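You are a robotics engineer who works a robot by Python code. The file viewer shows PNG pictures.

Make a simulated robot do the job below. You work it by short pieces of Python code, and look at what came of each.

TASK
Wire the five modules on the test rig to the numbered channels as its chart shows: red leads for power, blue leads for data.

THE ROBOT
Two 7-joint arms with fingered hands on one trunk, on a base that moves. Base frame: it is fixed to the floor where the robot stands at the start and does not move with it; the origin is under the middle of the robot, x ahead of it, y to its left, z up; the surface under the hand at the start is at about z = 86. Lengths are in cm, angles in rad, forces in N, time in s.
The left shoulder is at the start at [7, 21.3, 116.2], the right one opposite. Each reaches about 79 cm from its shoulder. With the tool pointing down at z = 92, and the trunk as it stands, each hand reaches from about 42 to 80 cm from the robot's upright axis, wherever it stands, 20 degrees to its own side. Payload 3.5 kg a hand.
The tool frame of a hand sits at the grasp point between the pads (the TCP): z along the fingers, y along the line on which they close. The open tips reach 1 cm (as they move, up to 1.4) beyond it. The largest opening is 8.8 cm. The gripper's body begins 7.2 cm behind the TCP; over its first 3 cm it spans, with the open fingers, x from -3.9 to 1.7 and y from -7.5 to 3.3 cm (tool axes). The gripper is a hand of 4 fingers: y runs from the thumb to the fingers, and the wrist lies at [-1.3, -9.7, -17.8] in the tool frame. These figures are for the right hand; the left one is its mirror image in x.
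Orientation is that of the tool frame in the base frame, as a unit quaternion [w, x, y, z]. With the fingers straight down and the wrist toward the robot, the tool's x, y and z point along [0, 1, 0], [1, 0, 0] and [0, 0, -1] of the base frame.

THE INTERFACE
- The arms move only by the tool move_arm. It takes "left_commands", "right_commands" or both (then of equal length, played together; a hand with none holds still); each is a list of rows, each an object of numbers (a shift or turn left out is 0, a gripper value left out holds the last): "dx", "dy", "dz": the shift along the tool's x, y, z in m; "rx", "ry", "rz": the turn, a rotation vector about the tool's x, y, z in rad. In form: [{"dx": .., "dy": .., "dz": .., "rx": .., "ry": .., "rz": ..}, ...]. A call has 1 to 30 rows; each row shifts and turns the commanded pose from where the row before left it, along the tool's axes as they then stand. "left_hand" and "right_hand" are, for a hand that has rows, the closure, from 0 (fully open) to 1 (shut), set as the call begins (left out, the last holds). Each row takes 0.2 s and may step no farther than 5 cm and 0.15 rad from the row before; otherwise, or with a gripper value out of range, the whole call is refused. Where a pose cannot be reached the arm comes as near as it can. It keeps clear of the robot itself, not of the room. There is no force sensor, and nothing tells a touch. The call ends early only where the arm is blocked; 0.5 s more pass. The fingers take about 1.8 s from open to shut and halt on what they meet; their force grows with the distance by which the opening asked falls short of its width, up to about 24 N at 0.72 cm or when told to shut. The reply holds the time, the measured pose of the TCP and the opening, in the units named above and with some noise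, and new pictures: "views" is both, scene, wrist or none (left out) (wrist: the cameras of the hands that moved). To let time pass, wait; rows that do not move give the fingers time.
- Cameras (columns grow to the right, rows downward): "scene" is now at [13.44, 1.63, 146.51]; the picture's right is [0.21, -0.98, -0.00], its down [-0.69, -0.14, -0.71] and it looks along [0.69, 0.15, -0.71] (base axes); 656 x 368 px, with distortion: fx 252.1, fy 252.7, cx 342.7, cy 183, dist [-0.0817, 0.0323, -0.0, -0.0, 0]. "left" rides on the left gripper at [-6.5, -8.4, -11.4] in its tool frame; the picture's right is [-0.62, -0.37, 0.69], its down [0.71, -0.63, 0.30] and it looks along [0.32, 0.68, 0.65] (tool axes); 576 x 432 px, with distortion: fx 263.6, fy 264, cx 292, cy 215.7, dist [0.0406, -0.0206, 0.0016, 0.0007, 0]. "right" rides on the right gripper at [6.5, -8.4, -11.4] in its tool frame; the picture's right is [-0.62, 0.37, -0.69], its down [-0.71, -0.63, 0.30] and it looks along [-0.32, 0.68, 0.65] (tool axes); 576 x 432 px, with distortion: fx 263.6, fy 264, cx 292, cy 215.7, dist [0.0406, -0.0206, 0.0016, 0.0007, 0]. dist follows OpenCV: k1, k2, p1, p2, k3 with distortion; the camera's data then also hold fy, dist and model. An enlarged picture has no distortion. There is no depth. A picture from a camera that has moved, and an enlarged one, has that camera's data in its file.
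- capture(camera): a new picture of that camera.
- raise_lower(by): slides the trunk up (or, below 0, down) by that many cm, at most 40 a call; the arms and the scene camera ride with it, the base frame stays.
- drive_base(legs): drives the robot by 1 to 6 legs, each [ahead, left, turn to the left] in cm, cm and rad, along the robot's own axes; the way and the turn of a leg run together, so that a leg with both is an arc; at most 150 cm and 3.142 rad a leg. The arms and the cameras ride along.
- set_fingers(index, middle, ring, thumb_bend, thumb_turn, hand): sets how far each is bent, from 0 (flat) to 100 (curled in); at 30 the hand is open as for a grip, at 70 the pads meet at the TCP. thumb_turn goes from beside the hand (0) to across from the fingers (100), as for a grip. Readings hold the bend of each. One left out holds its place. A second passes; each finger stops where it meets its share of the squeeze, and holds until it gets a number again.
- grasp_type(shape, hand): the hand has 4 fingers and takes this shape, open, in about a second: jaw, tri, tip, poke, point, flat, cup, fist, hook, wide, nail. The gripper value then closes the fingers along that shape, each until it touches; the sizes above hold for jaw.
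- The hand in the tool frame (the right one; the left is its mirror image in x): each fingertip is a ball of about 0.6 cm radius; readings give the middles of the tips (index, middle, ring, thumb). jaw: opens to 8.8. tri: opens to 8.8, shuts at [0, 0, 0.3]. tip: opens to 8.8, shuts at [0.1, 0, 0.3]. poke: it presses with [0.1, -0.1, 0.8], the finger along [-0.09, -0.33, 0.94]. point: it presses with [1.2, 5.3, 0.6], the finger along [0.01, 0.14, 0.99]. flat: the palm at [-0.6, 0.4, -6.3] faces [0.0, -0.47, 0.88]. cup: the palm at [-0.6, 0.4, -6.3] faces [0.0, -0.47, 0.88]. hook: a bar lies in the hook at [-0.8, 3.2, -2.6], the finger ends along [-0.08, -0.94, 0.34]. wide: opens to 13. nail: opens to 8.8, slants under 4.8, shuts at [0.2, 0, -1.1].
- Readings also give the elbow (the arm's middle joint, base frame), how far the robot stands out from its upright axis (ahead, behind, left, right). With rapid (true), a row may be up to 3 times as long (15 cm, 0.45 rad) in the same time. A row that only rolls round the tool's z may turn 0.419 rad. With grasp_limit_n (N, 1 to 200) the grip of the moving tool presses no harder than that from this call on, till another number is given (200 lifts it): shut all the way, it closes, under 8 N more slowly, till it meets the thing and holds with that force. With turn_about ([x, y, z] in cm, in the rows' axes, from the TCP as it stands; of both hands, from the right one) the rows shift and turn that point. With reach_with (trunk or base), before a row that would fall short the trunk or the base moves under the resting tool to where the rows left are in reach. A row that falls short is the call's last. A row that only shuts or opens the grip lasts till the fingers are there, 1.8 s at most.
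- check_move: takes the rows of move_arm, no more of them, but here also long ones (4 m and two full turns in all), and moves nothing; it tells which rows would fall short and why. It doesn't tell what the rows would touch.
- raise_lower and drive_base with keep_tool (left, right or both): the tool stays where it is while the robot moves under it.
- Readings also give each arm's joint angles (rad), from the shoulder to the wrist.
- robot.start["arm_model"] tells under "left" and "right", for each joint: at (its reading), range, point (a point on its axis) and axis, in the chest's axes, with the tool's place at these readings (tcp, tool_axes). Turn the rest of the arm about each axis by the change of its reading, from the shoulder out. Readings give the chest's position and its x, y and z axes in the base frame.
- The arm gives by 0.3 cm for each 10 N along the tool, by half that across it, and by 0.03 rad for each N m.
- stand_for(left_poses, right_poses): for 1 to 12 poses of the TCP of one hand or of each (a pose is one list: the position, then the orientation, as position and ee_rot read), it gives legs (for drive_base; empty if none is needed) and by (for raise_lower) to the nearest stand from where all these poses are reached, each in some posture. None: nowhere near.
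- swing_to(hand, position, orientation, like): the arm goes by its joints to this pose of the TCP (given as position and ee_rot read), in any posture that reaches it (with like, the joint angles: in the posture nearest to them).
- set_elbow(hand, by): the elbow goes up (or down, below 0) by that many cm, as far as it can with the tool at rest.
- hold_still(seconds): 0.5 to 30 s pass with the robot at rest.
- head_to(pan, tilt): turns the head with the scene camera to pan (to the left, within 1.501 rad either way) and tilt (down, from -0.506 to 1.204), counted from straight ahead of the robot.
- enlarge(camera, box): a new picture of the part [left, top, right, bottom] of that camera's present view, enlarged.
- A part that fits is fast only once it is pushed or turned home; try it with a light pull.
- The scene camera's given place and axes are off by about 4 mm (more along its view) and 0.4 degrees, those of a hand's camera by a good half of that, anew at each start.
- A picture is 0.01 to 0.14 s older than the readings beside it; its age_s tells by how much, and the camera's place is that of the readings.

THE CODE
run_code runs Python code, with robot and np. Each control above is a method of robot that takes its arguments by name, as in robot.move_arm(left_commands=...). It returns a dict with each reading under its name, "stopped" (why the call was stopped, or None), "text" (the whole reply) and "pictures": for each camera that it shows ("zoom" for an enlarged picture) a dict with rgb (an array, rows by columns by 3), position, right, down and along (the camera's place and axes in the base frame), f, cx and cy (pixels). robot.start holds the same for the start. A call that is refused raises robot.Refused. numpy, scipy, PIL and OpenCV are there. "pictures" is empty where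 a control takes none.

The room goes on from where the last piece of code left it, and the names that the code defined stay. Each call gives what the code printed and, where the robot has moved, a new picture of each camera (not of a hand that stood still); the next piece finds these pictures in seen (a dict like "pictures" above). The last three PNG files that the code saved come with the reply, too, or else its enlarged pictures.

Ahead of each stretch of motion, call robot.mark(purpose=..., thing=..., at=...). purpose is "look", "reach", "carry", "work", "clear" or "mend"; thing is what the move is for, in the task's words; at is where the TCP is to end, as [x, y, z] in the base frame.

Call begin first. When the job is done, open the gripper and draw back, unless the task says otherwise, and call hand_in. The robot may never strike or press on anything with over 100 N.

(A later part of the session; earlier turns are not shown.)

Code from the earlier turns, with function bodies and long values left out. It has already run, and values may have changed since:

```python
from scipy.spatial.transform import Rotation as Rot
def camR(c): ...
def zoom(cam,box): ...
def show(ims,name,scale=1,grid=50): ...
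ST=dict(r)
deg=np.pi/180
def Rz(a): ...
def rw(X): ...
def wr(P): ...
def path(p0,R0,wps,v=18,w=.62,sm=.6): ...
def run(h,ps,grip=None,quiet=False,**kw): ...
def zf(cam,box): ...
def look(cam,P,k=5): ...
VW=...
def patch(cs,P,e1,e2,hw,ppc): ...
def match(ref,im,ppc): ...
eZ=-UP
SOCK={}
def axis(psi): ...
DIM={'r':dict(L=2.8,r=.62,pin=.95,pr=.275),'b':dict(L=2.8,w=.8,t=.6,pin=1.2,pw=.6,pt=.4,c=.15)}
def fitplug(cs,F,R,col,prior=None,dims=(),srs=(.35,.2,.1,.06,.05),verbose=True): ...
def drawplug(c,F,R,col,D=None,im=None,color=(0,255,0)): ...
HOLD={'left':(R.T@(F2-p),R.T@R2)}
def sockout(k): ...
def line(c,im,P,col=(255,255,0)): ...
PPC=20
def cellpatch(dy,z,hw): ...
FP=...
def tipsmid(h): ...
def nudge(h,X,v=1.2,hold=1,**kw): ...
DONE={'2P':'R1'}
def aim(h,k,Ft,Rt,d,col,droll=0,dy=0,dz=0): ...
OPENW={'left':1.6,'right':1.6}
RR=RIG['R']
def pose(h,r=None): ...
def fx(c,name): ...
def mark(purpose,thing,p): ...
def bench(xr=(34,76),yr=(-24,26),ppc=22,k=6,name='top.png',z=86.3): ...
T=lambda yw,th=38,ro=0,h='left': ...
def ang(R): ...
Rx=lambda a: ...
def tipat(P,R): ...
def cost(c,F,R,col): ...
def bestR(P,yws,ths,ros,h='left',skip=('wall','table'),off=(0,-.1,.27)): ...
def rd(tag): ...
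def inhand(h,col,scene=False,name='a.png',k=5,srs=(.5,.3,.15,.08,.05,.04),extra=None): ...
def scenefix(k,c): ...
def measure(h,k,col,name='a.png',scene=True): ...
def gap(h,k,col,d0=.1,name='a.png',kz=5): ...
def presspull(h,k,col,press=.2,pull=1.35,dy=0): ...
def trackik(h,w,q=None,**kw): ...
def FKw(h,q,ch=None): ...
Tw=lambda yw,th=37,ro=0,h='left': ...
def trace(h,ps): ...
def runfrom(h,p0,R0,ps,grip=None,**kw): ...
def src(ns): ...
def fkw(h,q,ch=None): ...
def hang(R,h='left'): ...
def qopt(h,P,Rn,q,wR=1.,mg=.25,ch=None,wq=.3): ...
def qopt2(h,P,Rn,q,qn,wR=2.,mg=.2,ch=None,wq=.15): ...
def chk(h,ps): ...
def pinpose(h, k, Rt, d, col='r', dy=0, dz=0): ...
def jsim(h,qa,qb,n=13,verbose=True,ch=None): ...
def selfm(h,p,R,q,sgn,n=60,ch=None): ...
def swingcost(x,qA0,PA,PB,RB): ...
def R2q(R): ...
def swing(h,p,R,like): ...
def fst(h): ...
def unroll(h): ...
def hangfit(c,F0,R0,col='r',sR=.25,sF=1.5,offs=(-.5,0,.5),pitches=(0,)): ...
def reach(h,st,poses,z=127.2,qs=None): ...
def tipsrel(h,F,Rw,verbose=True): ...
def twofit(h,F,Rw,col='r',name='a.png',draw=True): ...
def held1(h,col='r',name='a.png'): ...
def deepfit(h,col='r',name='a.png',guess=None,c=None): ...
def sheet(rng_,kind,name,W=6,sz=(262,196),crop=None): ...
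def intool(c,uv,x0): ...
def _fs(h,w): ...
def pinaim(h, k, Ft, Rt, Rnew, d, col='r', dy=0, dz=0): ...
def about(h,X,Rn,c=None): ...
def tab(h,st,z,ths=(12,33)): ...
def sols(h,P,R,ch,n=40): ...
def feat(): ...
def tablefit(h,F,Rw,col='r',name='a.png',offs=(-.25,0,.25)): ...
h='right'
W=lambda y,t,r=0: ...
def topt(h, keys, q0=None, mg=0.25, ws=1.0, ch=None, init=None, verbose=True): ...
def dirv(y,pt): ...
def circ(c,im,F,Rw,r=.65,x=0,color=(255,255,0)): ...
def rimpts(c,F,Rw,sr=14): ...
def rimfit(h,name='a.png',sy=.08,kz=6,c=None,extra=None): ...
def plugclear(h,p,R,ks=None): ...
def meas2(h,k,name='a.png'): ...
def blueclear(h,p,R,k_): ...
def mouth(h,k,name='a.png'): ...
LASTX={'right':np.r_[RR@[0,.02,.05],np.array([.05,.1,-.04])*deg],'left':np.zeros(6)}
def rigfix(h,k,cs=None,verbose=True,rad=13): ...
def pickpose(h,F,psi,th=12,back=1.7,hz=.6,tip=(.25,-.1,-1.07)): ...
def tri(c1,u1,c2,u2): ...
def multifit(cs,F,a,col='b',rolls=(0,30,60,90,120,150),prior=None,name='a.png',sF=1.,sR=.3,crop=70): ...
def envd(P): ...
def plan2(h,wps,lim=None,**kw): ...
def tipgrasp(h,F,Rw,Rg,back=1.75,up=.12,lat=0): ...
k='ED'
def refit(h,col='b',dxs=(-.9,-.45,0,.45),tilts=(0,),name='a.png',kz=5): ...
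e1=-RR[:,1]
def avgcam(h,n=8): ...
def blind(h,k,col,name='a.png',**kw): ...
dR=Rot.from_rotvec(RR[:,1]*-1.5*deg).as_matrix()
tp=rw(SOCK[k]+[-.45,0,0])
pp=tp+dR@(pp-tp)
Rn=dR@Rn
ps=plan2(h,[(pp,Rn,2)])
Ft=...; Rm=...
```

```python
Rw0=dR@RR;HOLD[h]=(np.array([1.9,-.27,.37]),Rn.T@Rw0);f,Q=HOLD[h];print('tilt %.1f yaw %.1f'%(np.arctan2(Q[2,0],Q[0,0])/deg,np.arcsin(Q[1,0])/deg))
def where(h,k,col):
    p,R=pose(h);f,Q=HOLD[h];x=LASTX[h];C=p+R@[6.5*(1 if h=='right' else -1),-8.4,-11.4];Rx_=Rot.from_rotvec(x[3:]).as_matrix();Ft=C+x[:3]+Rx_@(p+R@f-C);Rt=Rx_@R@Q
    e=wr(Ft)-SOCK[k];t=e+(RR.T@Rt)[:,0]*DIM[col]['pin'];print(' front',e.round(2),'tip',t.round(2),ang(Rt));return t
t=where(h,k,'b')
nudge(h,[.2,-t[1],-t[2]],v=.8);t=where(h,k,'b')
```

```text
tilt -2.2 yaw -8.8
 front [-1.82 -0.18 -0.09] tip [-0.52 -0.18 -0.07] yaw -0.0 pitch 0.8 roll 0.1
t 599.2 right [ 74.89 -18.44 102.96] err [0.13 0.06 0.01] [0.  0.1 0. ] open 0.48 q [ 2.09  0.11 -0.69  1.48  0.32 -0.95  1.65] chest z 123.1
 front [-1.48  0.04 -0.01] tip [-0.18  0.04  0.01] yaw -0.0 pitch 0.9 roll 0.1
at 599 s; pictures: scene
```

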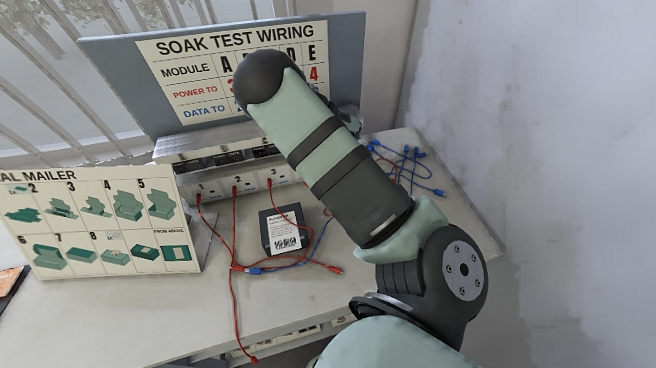

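```python
b0=zoom(h,[240,215,355,301]);nudge(h,[.7,0,0],v=1.);t=where(h,k,'b');fst(h);b1=zoom(h,[240,215,355,301]);show([b0,b1],'a.png',scale=1.3)
```

```text
t 600.5 right [ 75.25 -18.3  103.05] err [-0.34  0.07  0.09] [-0.  -0.1  0.1] open 0.48 q [ 2.08  0.12 -0.7   1.44  0.32 -0.97  1.64] chest z 123.09
 front [-1.11  0.14  0.08] tip [0.19 0.14 0.1 ] yaw -0.1 pitch 0.8 roll 0.1
 open 0.48 tips [[0.05, 1.08, 0.49], [-0.33, -1.12, 0.32]] dist 2.24 bend [62.0, 100.0, 100.0, 67.0, 100.0] t 600.5
at 601 s; pictures: scene, right, a.png
```

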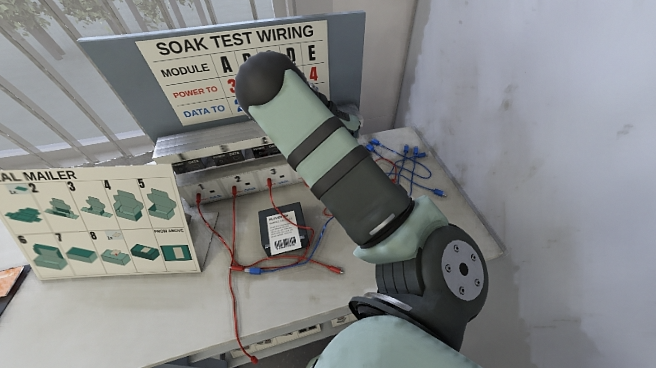

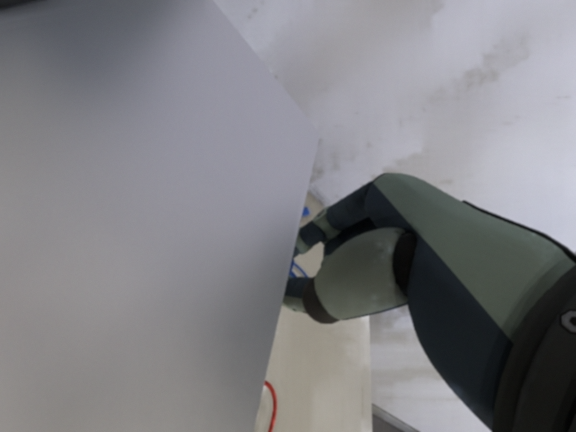

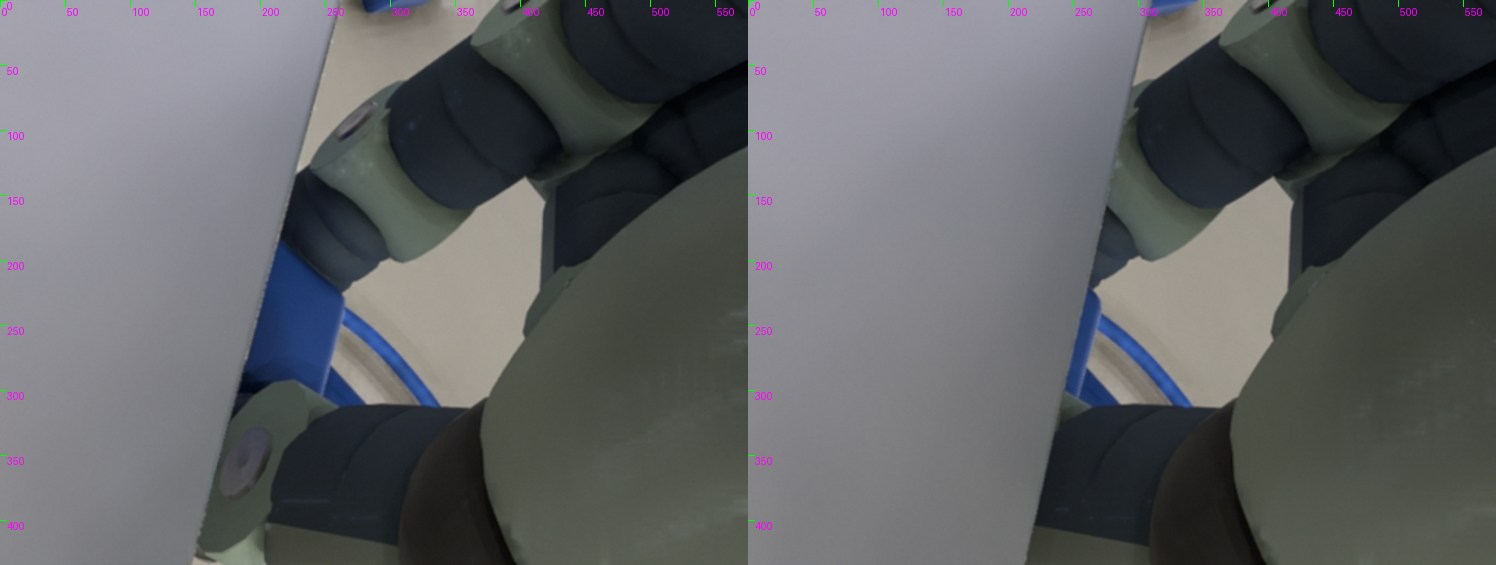

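```python
p,R=pose(h);a=p+RR@[0,-.14,-.1];b=p+RR@[.5,-.14,-.1]
run(h,path(p,R,[(a,R,.6),(b,R,1.)],sm=.2)+[(b,R)]);t=where(h,k,'b');fst(h);b2=zoom(h,[240,215,355,301]);show([b1,b2],'a.png',scale=1.3)
```

```text
t 601.8 right [ 75.75 -18.47 102.74] err [-0.01 -0.08 -0.21] [-0.1 -0.   0.1] open 0.59 q [ 2.06  0.13 -0.7   1.42  0.32 -0.98  1.64] chest z 123.19
 front [-0.63 -0.08 -0.23] tip [ 0.67 -0.09 -0.21] yaw -0.3 pitch 0.8 roll 0.0
 open 0.59 tips [[0.23, 1.16, 0.33], [-0.43, -1.13, 0.16]] dist 2.39 bend [62.0, 100.0, 100.0, 67.0, 100.0] t 601.8
at 602 s; pictures: scene, right, a.png
```

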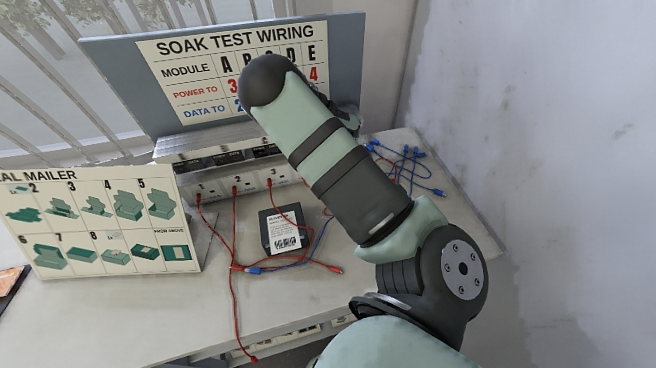

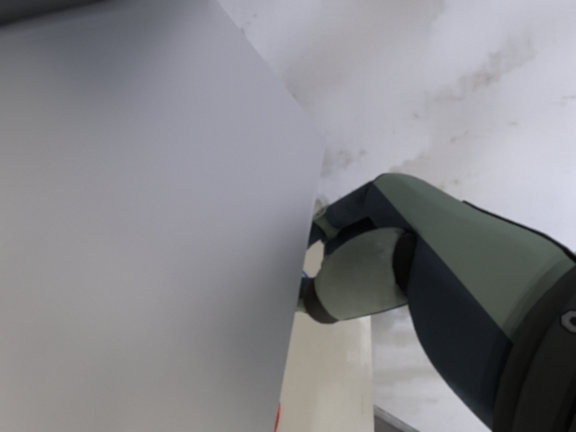

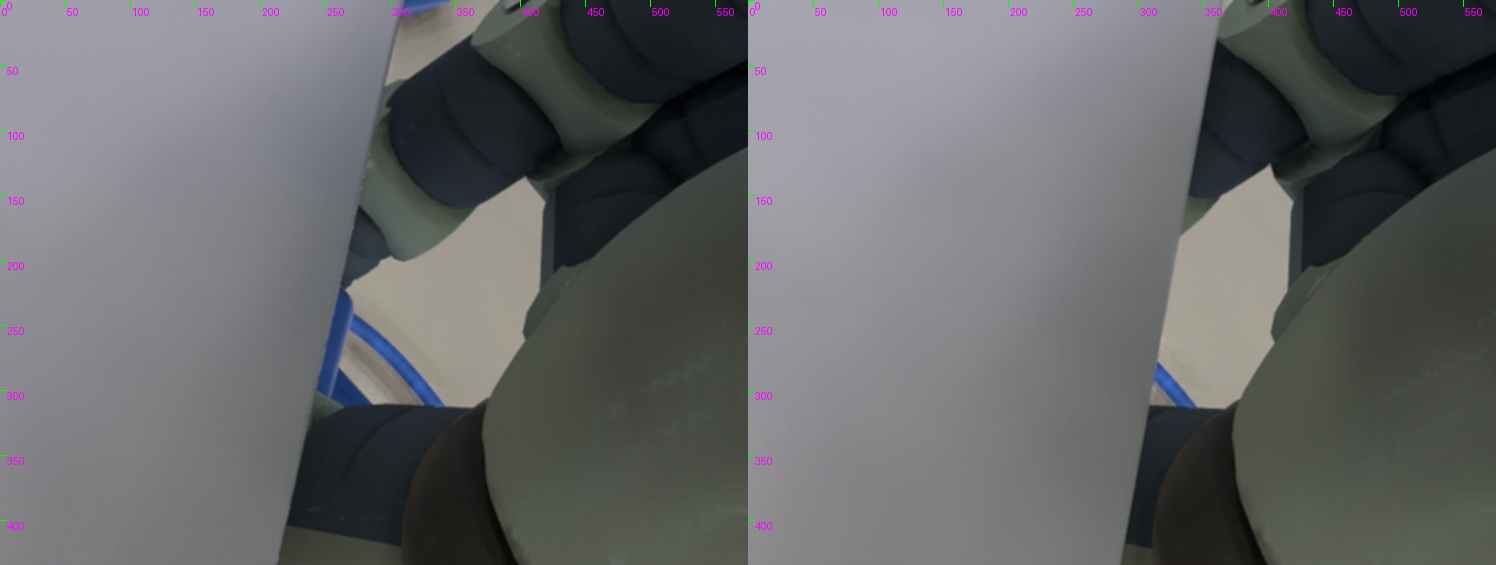

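```python
p,R=pose(h);c0=tipsmid(h);ax=R[:,1]*np.sign(R[:,1]@RR[:,1])
wps=[]
for a in (10,20,29):
    Rn=Rot.from_rotvec(ax*-a*deg).as_matrix()@R;wps.append((about(h,[0,.04,.18],Rn),Rn))
print(hang(Rn,h));ps=plan2(h,wps,w=.35,sm=.3,lim=dict(rig=-.2))
if plan2.ok:
    mark('work','blue plug in module E data',ps[-1][0]);run(h,ps+[ps[-1]]);fst(h)
    c=look(h,[rw(SOCK[k]+[-1.5,0,0])],4);im=c['rgb'].copy();line(c,im,sockout(k));show([im],'a.png',scale=1.6,grid=0)
```

```text
yaw -3 th 29 roll 7
sim rows 9 err 0.00 margin 0.48 q [ 2.18  0.08 -0.49  1.79  0.6  -0.36  1.98] elbow [ 48.  -2. 138.] {'rig': (0.1, 34, 0), 'board': (24.5, 49, 8), 'table': (16.6, 43, 0), 'wall': (32.5, 41, 0), 'box': (17.7, 21, 8)} 
check: every row is in reach 
t 604.2 right [ 75.66 -18.29 102.85] err [ 0.04  0.13 -0.09] [ 0.2 -0.1 -0.1] open 0.57 q [ 2.16  0.01 -0.58  1.82  0.46 -0.38  2.04] chest z 123.06
 open 0.57 tips [[0.02, 1.27, 0.38], [-0.18, -1.07, 0.2]] dist 2.36 bend [62.0, 100.0, 100.0, 67.0, 100.0] t 604.2
at 604 s; pictures: scene, right, a.png
```

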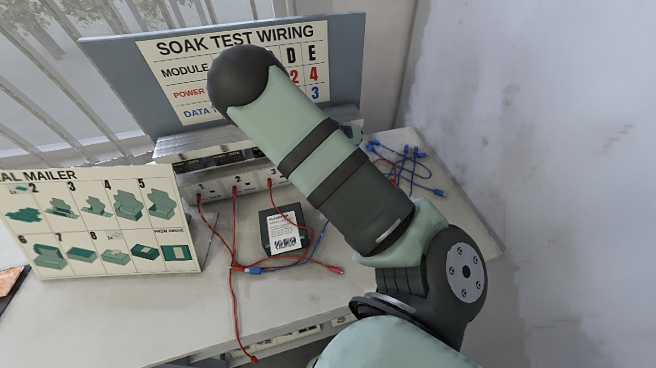

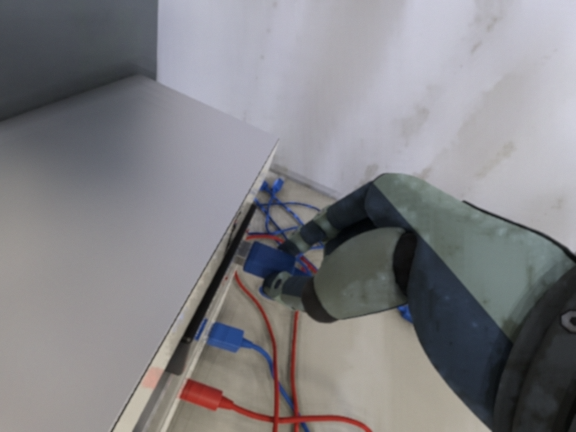

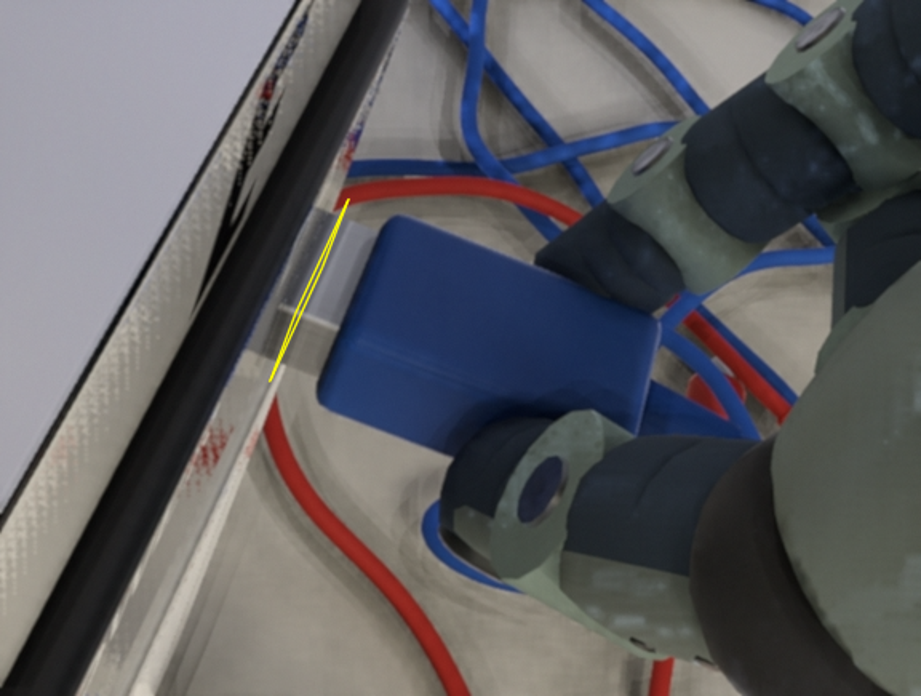

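```python
c=zf(h,[120,170,400,380]);im=c['rgb'].copy()
for z,col_ in ((0,(255,0,255)),(5,(0,255,255)),(16.5,(255,255,0)),(22,(0,255,0))): line(c,im,rw(np.array([[0,-17,z],[0,-29,z]])),col_)
im=drawplug(c,rw(SOCK['5D']),RR,'b',im=im);im=drawplug(c,rw(SOCK['5P']),RR,'r',im=im);show([im,c['rgb']],'b.png',scale=1.5,grid=0);print(wr(c['position']))
p,R=pose(h);HOLD[h]=(R.T@(rw(SOCK[k]+[-.6,0,0])-p),R.T@RR);Ft,Rm=blind(h,k,'b',dxs=(-.3,0,.3))
```

```text
[ -0.534 -14.274  28.862]
 refit [134, 105, 82] [ 1.75 -0.16  1.32] tilt 28.0 yaw -9.4 yaw 0.4 pitch -0.5 roll 4.7 [[-2.17, -1.06, 0.24], [-2.05, 1.25, -0.18]]
 front [-0.45 -0.03 -0.06] tip [ 0.85 -0.02 -0.07] yaw 0.3 pitch -0.5 roll 4.7
at 604 s; pictures: b.png, a.png
```

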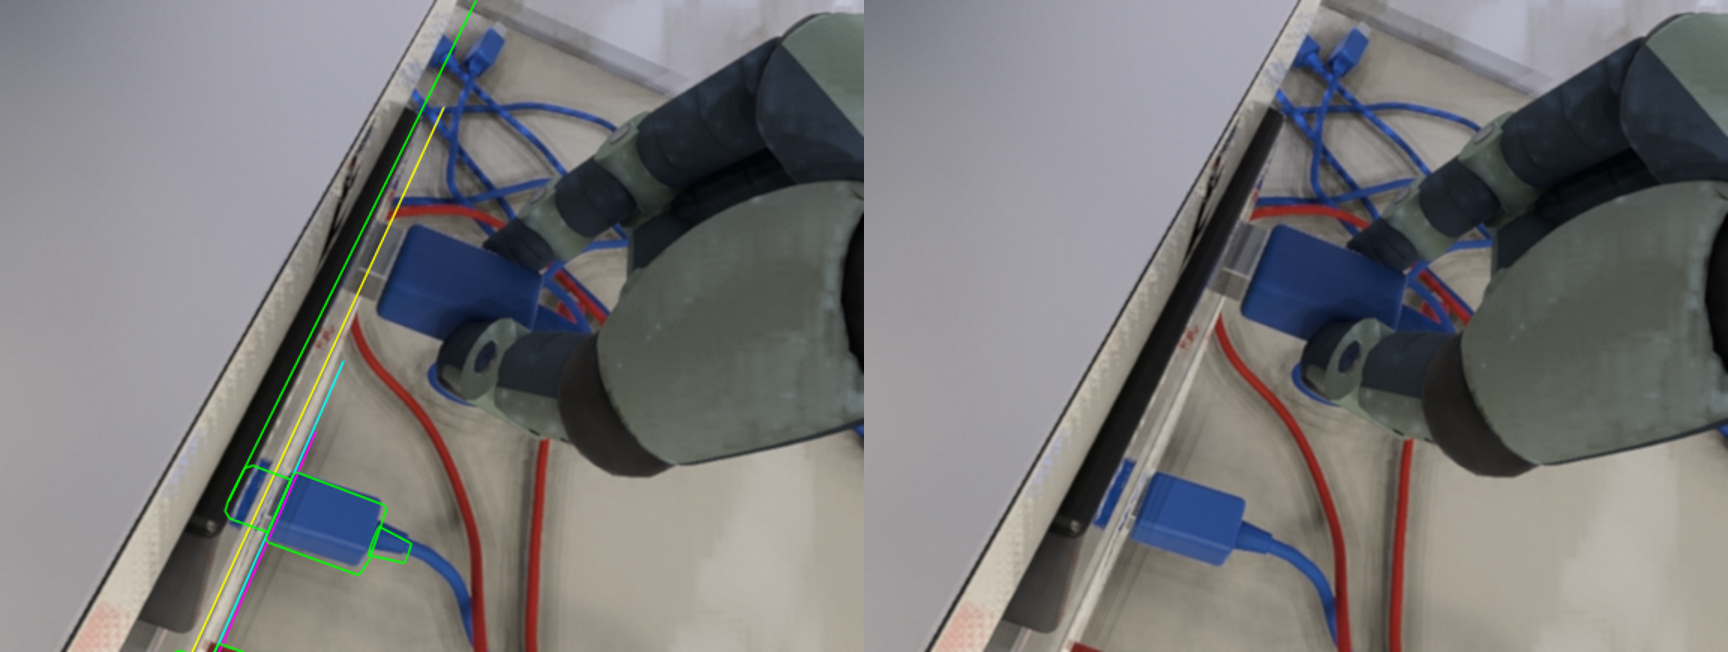

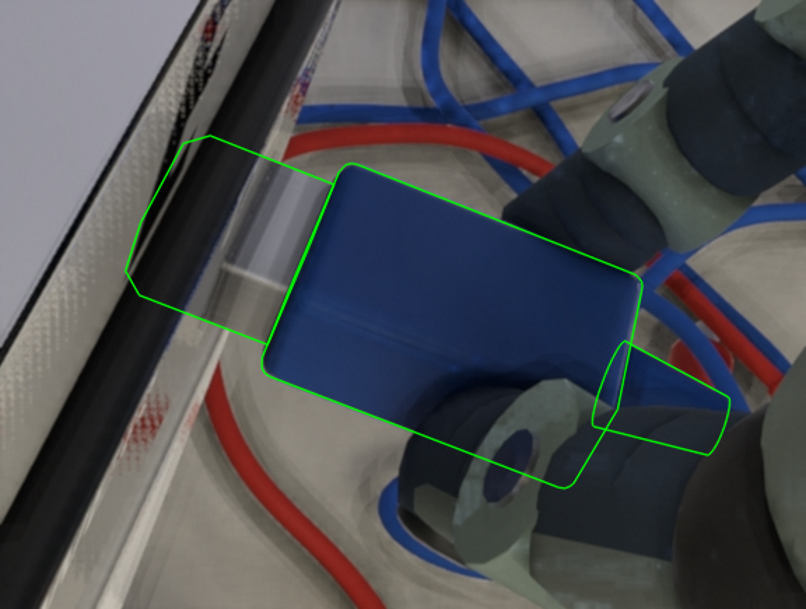

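```python
nudge(h,[.7,0,0],v=1.,grasp_limit_n=14);fst(h);Ft,Rm=blind(h,k,'b',dxs=(-.4,-.2,0))
```

```text
t 605.6 right [ 75.83 -18.26 103.05] err [-0.53 -0.04  0.2 ] [-0.1 -0.2  0.1] open 0.35 q [ 2.15  0.01 -0.58  1.79  0.46 -0.4   2.03] chest z 123.17
 open 0.35 tips [[-0.03, 1.17, 0.53], [-0.39, -1.05, 0.22]] dist 2.27 bend [62.0, 100.0, 100.0, 68.0, 100.0] t 605.6
 refit [115, 115, 112] [ 1.49 -0.19  1.12] tilt 27.8 yaw -10.4 yaw 1.2 pitch -0.6 roll 10.8 [[-1.84, -1.05, 0.14], [-1.9, 1.14, -0.46]]
 front [-0.6   0.06  0.18] tip [0.7  0.09 0.17] yaw 1.2 pitch -0.7 roll 10.8
at 606 s; pictures: scene, a.png
```

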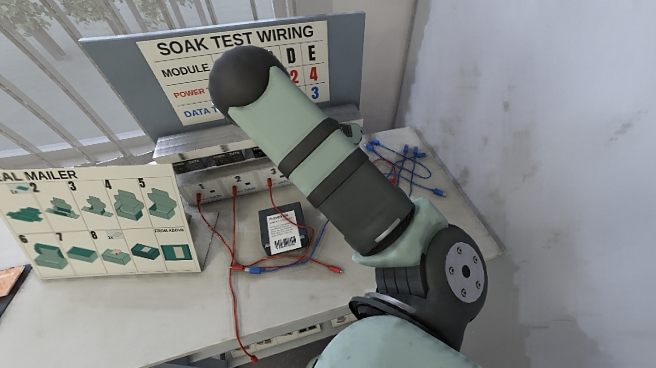

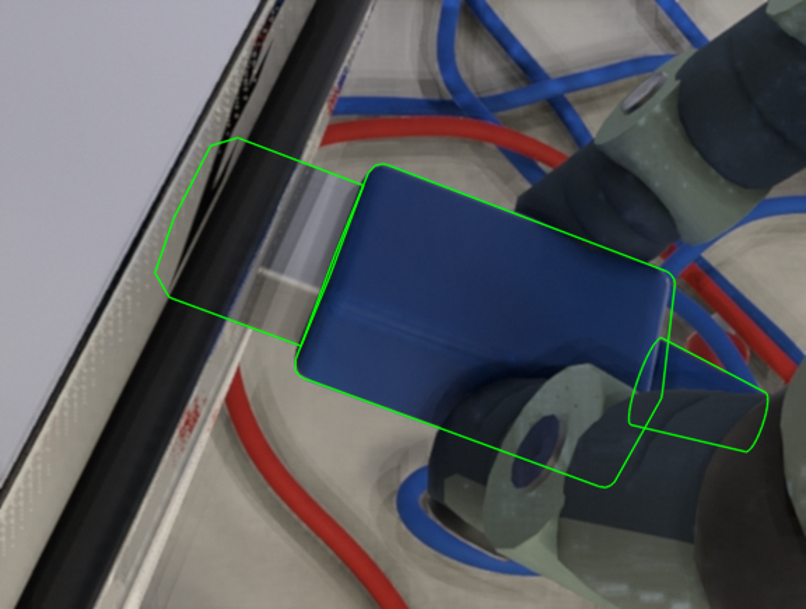

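```python
def gapb(h,k,col='b',name='a.png',fix=False):
    if fix: ap,x=rigfix(h,k,verbose=False)
    else:
        x=LASTX[h]
        def ap(c):
            c=fx(c,h);c2=dict(c);c2['position']=c['position']+x[:3];c2['right'],c2['down'],c2['along']=(Rot.from_rotvec(x[3:]).as_matrix()@camR(c)).T;return c2
    c=ap(look(h,[rw(SOCK[k]+[-1.5,0,0])],5))
    def prior(F,R):
        a=RR.T@R[:,0];e=wr(F)-SOCK[k];m=e-a*e[0]/a[0]
        return np.r_[m[1:]/.08,a[1:]/.05,[(RR.T@R)[2,1]/.02] if col=='b' else []]
    o=[]
    for d in (0,.3,.6,.9):
        F,R,_=fitplug([c],rw(SOCK[k]+[-d,0,0]),RR,col,prior=prior,srs=(.25,.15,.1,.06,.04),verbose=False);o.append((cost(c,F,R,col),F,R))
    s,F,R=max(o,key=lambda o:o[0]);p,Rt=pose(h);tp=wr(np.array(ST[h+'_fingertips'])[[0,3]]@Rt.T+p+x[:3])-SOCK[k]
    print(' GAP %.2f'%-(wr(F)-SOCK[k])[0],(wr(F)-SOCK[k])[1:].round(2),ang(R),'edges %.0f'%s,'tips',tp.round(2).tolist(),'mid',tp.mean(0).round(2),'open',ST[h+'_opening'],'hand',hang(RR.T@Rt,h),'camX %.1f'%wr(c['position'])[0])
    im=drawplug(c,F,R,col);line(c,im,sockout(k));show([im,c['rgb']],name,scale=1.3,grid=0);return F,R,tp
F,Rw,tp=gapb(h,k)
```

```text
GAP 0.61 [-0.14 -0.08] yaw 3.2 pitch 1.3 roll 0.8 edges 91 tips [[-2.39, -1.04, 0.15], [-2.49, 1.22, -0.03]] mid [-2.44  0.09  0.06] open 0.35 hand yaw -9 th 29 roll 7 camX -0.4
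at 606 s; pictures: a.png
```

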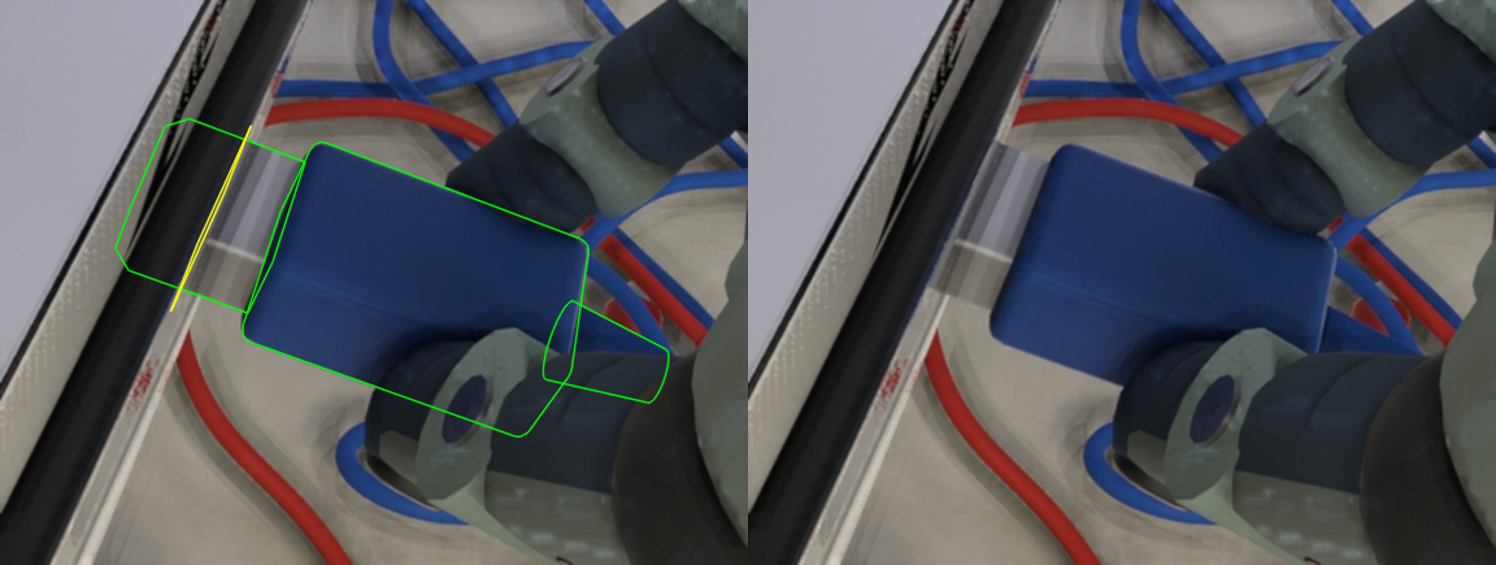

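```python
p,R=pose(h);Rn=Rot.from_rotvec(RR[:,0]*-4*deg).as_matrix()@R;q=about(h,[.5,-.05,-.05],Rn)
run(h,path(p,R,[(q,Rn)],v=.9,sm=.2)+[(q,Rn)],grasp_limit_n=18);fst(h);F,Rw,tp=gapb(h,k)
```

```text
t 606.6 right [ 76.12 -18.23 103.06] err [-0.21  0.    0.07] [ 0.3 -0.1  0.3] open 0.38 q [ 2.09 -0.01 -0.58  1.76  0.5  -0.43  2.03] chest z 123.24
 open 0.38 tips [[-0.03, 1.17, 0.53], [-0.5, -0.97, 0.18]] dist 2.22 bend [61.0, 100.0, 100.0, 67.0, 100.0] t 606.6
 GAP 0.44 [-0.07 -0.02] yaw 0.8 pitch -2.0 roll -0.0 edges 87 tips [[-2.1, -1.06, 0.24], [-2.33, 1.12, -0.08]] mid [-2.21  0.03  0.08] open 0.38 hand yaw -9 th 29 roll 11 camX -0.0
at 607 s; pictures: scene, right, a.png
```

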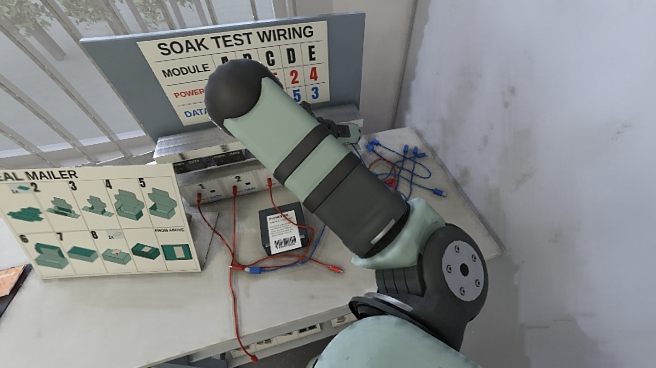

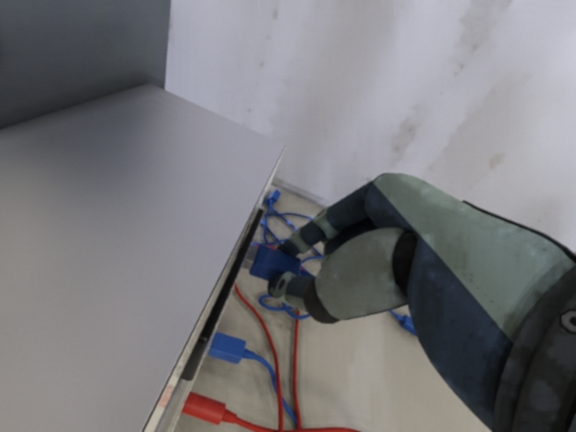

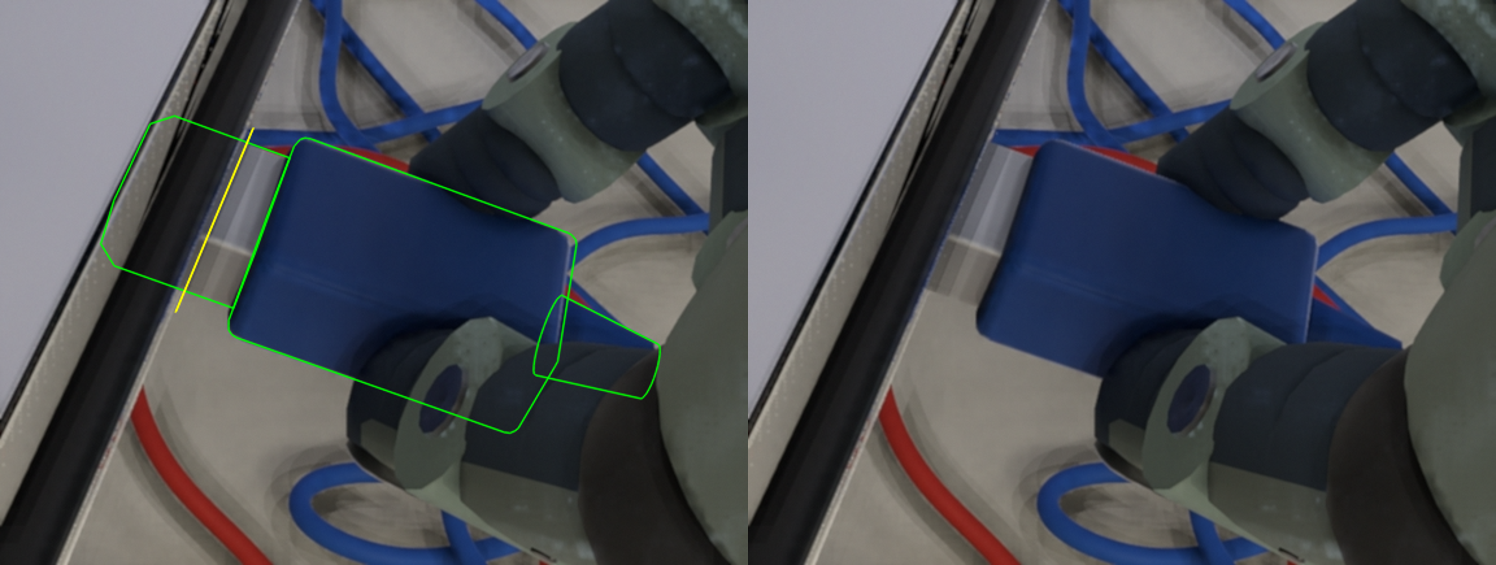

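```python
p,R=pose(h);Rn=T(-3,31,0,h);q=about(h,[.05,-.03,-.05],Rn)
run(h,path(p,R,[(q,Rn)],v=.9,w=.25,sm=.2)+[(q,Rn)]);fst(h);F,Rw,tp=gapb(h,k)
```

```text
t 608.1 right [ 76.44 -18.41 102.99] err [ 0.3  -0.08 -0.05] [-0.6  0.1 -0.3] open 0.38 q [ 2.23  0.07 -0.6   1.89  0.38 -0.18  2.  ] chest z 123.1
 open 0.38 tips [[-0.02, 1.18, 0.37], [-0.46, -1.01, 0.22]] dist 2.24 bend [62.0, 100.0, 100.0, 67.0, 100.0] t 608.1
 GAP -0.01 [-0.15 -0.17] yaw 2.9 pitch 0.2 roll -0.1 edges 103 tips [[-1.71, -1.21, 0.11], [-2.05, 1.0, -0.02]] mid [-1.88 -0.1   0.04] open 0.38 hand yaw -3 th 31 roll 1 camX -1.4
at 608 s; pictures: scene, right, a.png
```

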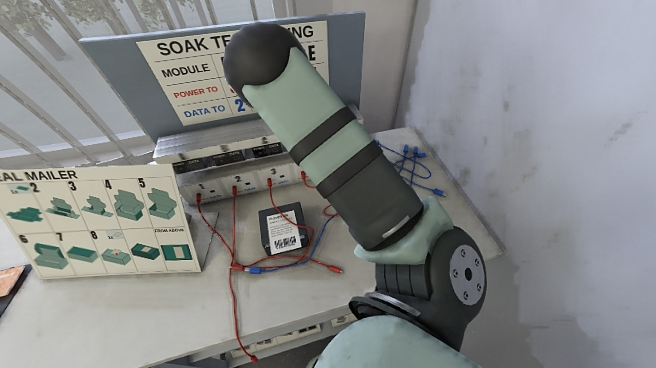

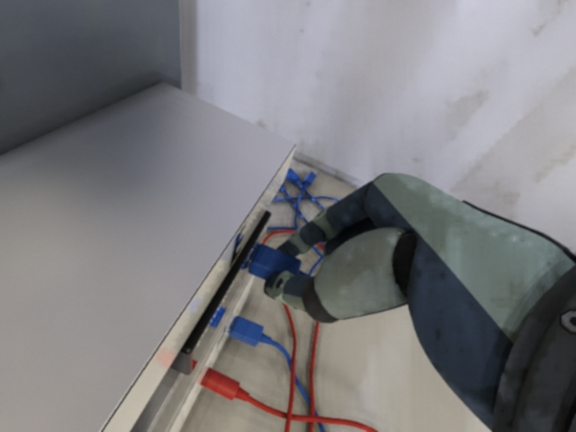

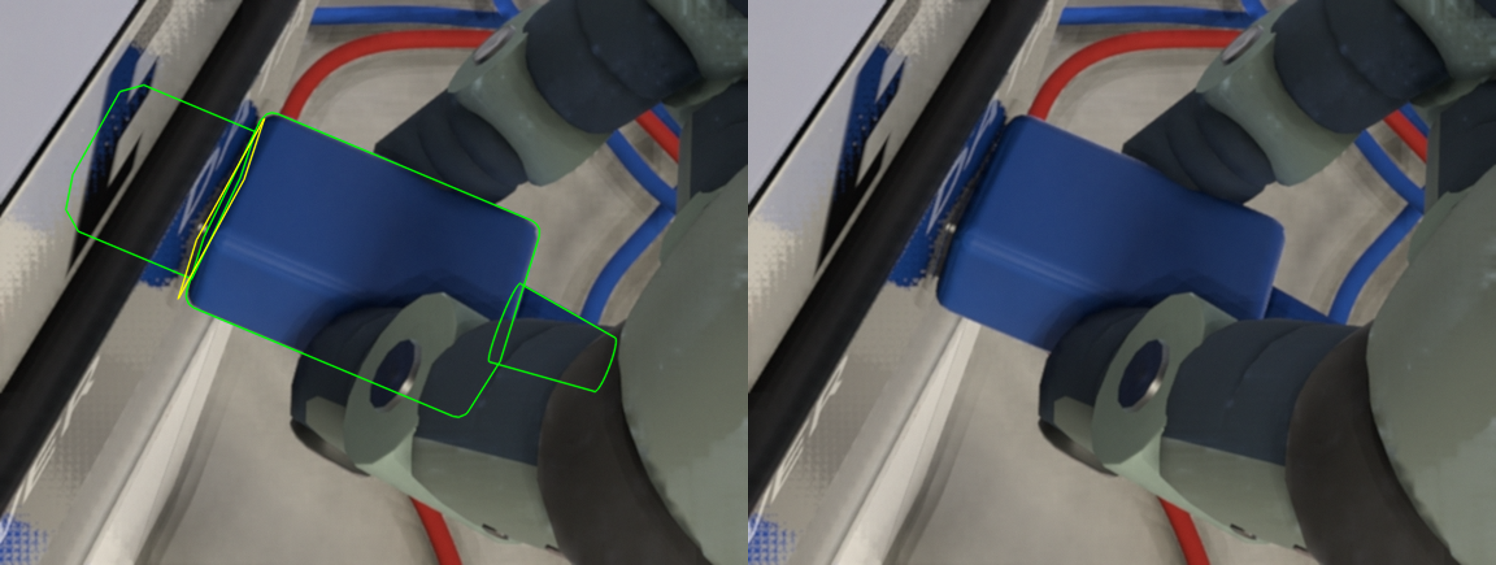

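```python
mark('work','press and light pull on the blue plug in module E',pose(h)[0])
nudge(h,[.3,0,0],v=1.);F,Rw,tp=gapb(h,k,name='b.png')
nudge(h,[-1.35,0,0],v=2.,hold=0,grasp_limit_n=6);fst(h);F,Rw,tp=gapb(h,k)
```

```text
t 609.1 right [ 76.48 -18.4  103.  ] err [-0.26 -0.02  0.01] [ 0.2 -0.1  0.2] open 0.38 q [ 2.23  0.07 -0.6   1.88  0.38 -0.19  2.  ] chest z 123.16
 GAP -0.01 [-0.12 -0.19] yaw 2.6 pitch -0.4 roll 0.0 edges 101 tips [[-1.67, -1.2, 0.11], [-2.01, 1.01, -0.0]] mid [-1.84 -0.09  0.05] open 0.38 hand yaw -3 th 31 roll 0 camX -1.3
t 610.6 right [ 76.23 -18.45 103.1 ] err [1.09 0.09 0.1 ] [ 0.3  0.7 -0.3] open 0.43 q [ 2.24  0.05 -0.61  1.93  0.36 -0.15  2.02] chest z 123.33
 open 0.43 tips [[0.04, 1.08, 0.43], [0.15, -1.24, 0.32]] dist 2.33 bend [63.0, 100.0, 100.0, 67.0, 100.0] t 610.6
 GAP 0.05 [-0.09 -0.22] yaw 0.1 pitch 0.5 roll -0.1 edges 92 tips [[-1.83, -1.13, 0.19], [-1.69, 1.19, 0.33]] mid [-1.76  0.03  0.26] open 0.43 hand yaw -3 th 32 roll 0 camX -1.9
at 611 s; pictures: scene, b.png, a.png
```

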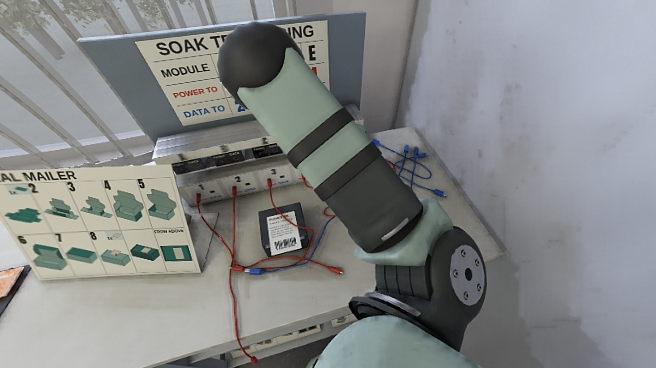

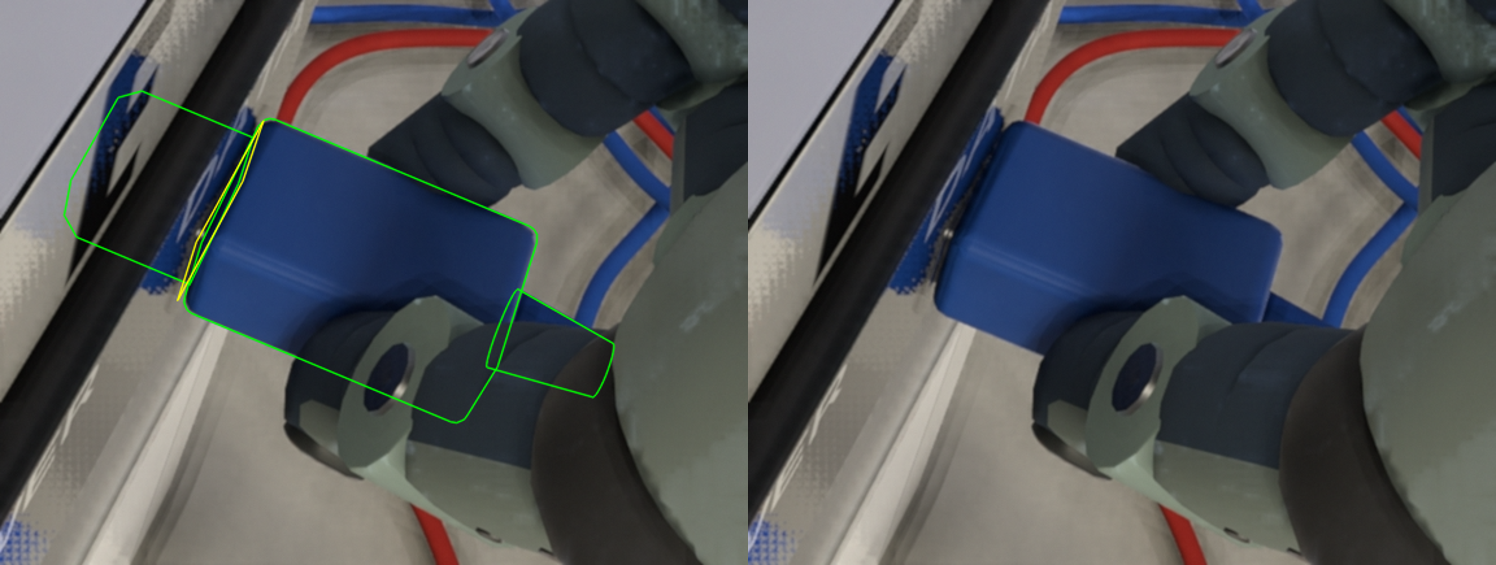

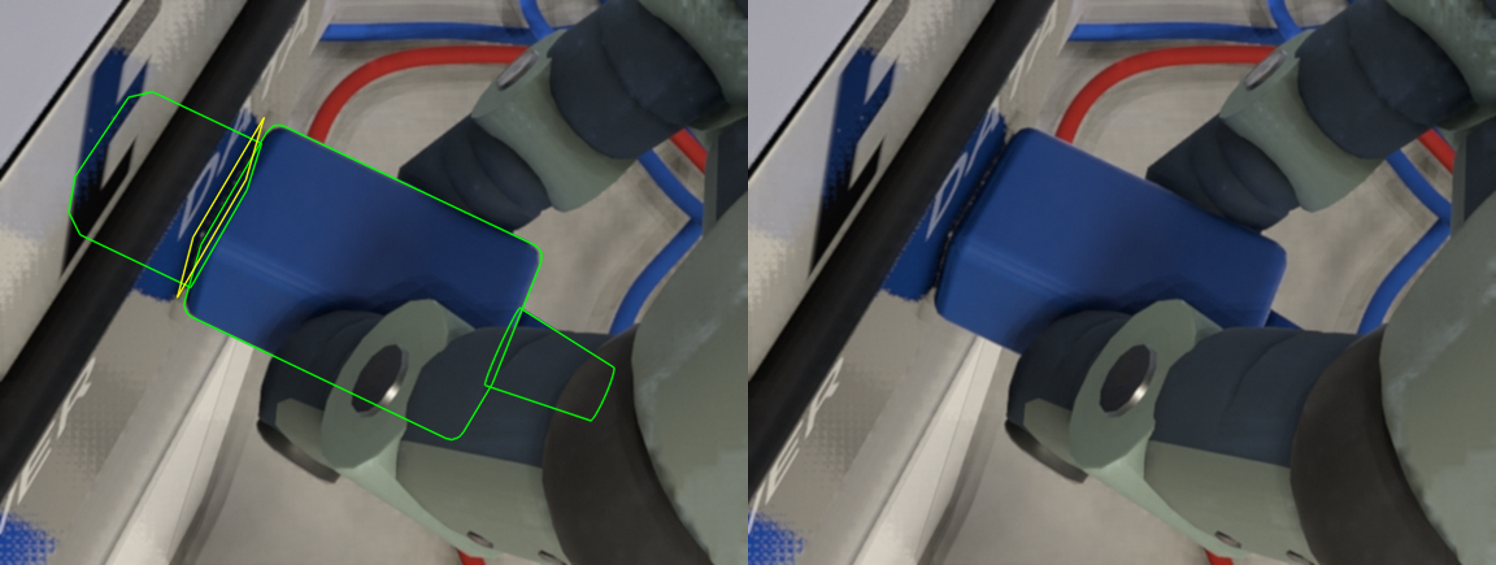

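```python
DONE['ED']='A';p,R=pose(h);OPENW[h]=2.6
wps=[(p+RR@[-1.5,0,2.2],R,6),((68,-14,103),W(10,36),10)]
ps=plan2(h,wps)
if plan2.ok:
    mark('clear','blue plug in module E data',ps[-1][0]);run(h,[(p,R)]*2+ps,grip=.68,grasp_limit_n=8)
    cs=bench((45,98),(-58,-10),ppc=22,name='top.png')
```

```text
sim rows 10 err 0.00 margin 0.24 q [ 2.38  0.01 -0.28  2.27  0.65  0.09  2.22] elbow [ 45.  -2. 143.] {'rig': (1.7, 43, 0), 'board': (27.5, 49, 8), 'table': (16.6, 46, 9), 'wall': (31.5, 41, 0), 'box': (14.0, 43, 9)} 
check: every row is in reach 
t 614.9 right [ 67.85 -14.07 102.9 ] err [-0.15 -0.07 -0.1 ] [-0.1  0.1  0.2] open 2.97 q [ 2.31 -0.17 -0.44  2.29  0.42  0.08  2.26] chest z 123.24
at 615 s; pictures: scene, right, top.png
```

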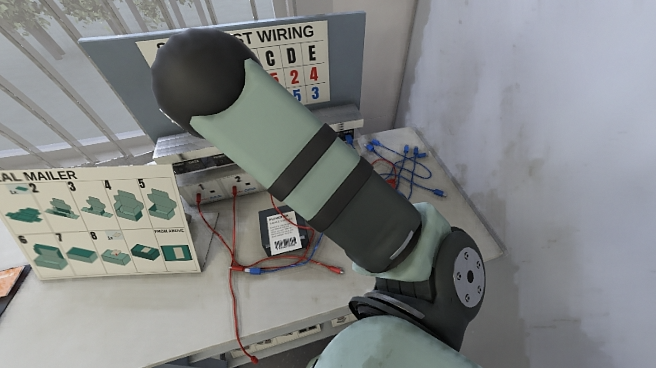

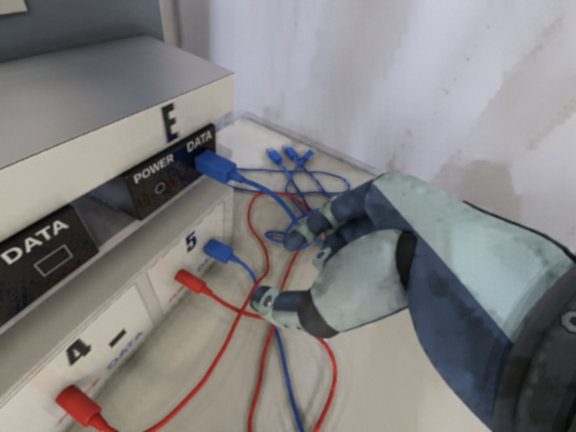

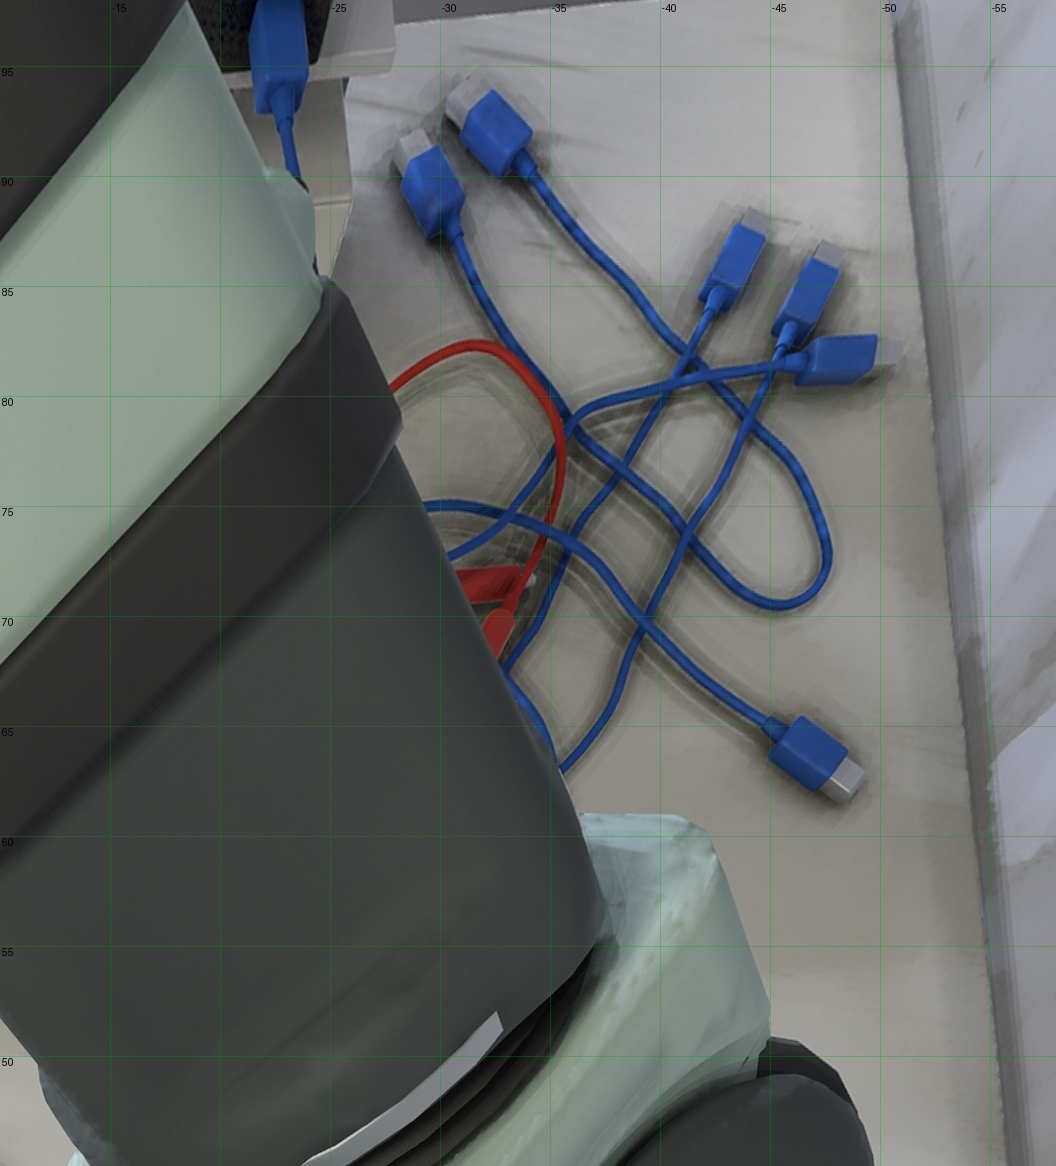

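```python
PL={};al=[]
for nm,(x,y,a) in dict(B4a=(86.9,-44,-26),B4b=(85.4,-47.2,-27),P4=(81.6,-49.4,-88),B5a=(90.3,-29,25),B5b=(92.6,-31.6,42),P2=(62.8,-47.5,-133)).items():
    F=np.array([x,y,86.65]);cs_=[look('scene',[F],6)]
    if nm!='P2': cs_.append(look(h,[F],6))
    print(nm);PL[nm]=multifit(cs_,F,axis(a*deg),rolls=(0,90),prior=lambda F,R:[(F[2]-R[2,0]*1.4-86.7)/.2],name=None);al.append(np.vstack(multifit.ims+[np.zeros((360,360,3),np.uint8)]*(2-len(cs_))))
show(al,'a.png',grid=0,scale=.8)
```

```text
B4a
  78 [ 86.48 -43.52  86.62] yaw -27 pitch -2 roll 0
  64 [ 86.53 -43.51  86.63] yaw -25 pitch -1 roll -68
B4b
  76 [ 84.99 -46.88  86.59] yaw -26 pitch -0 roll 0
  63 [ 85.03 -46.86  86.59] yaw -25 pitch 0 roll -69
P4
  59 [ 80.77 -48.63  86.95] yaw -88 pitch -4 roll -70
  41 [ 81.14 -49.02  86.93] yaw -89 pitch 3 roll -24
B5a
  33 [ 90.08 -28.82  86.73] yaw 28 pitch -1 roll -3
  30 [ 90.03 -28.83  86.69] yaw 28 pitch -4 roll -72
B5b
  35 [ 92.45 -31.39  86.69] yaw 42 pitch -1 roll -8
  32 [ 92.38 -31.29  86.81] yaw 48 pitch 5 roll -79
P2
  45 [ 62.6  -47.53  86.76] yaw -127 pitch 1 roll 78
  44 [ 62.62 -47.54  86.73] yaw -126 pitch -0 roll 7
at 615 s; pictures: a.png
```

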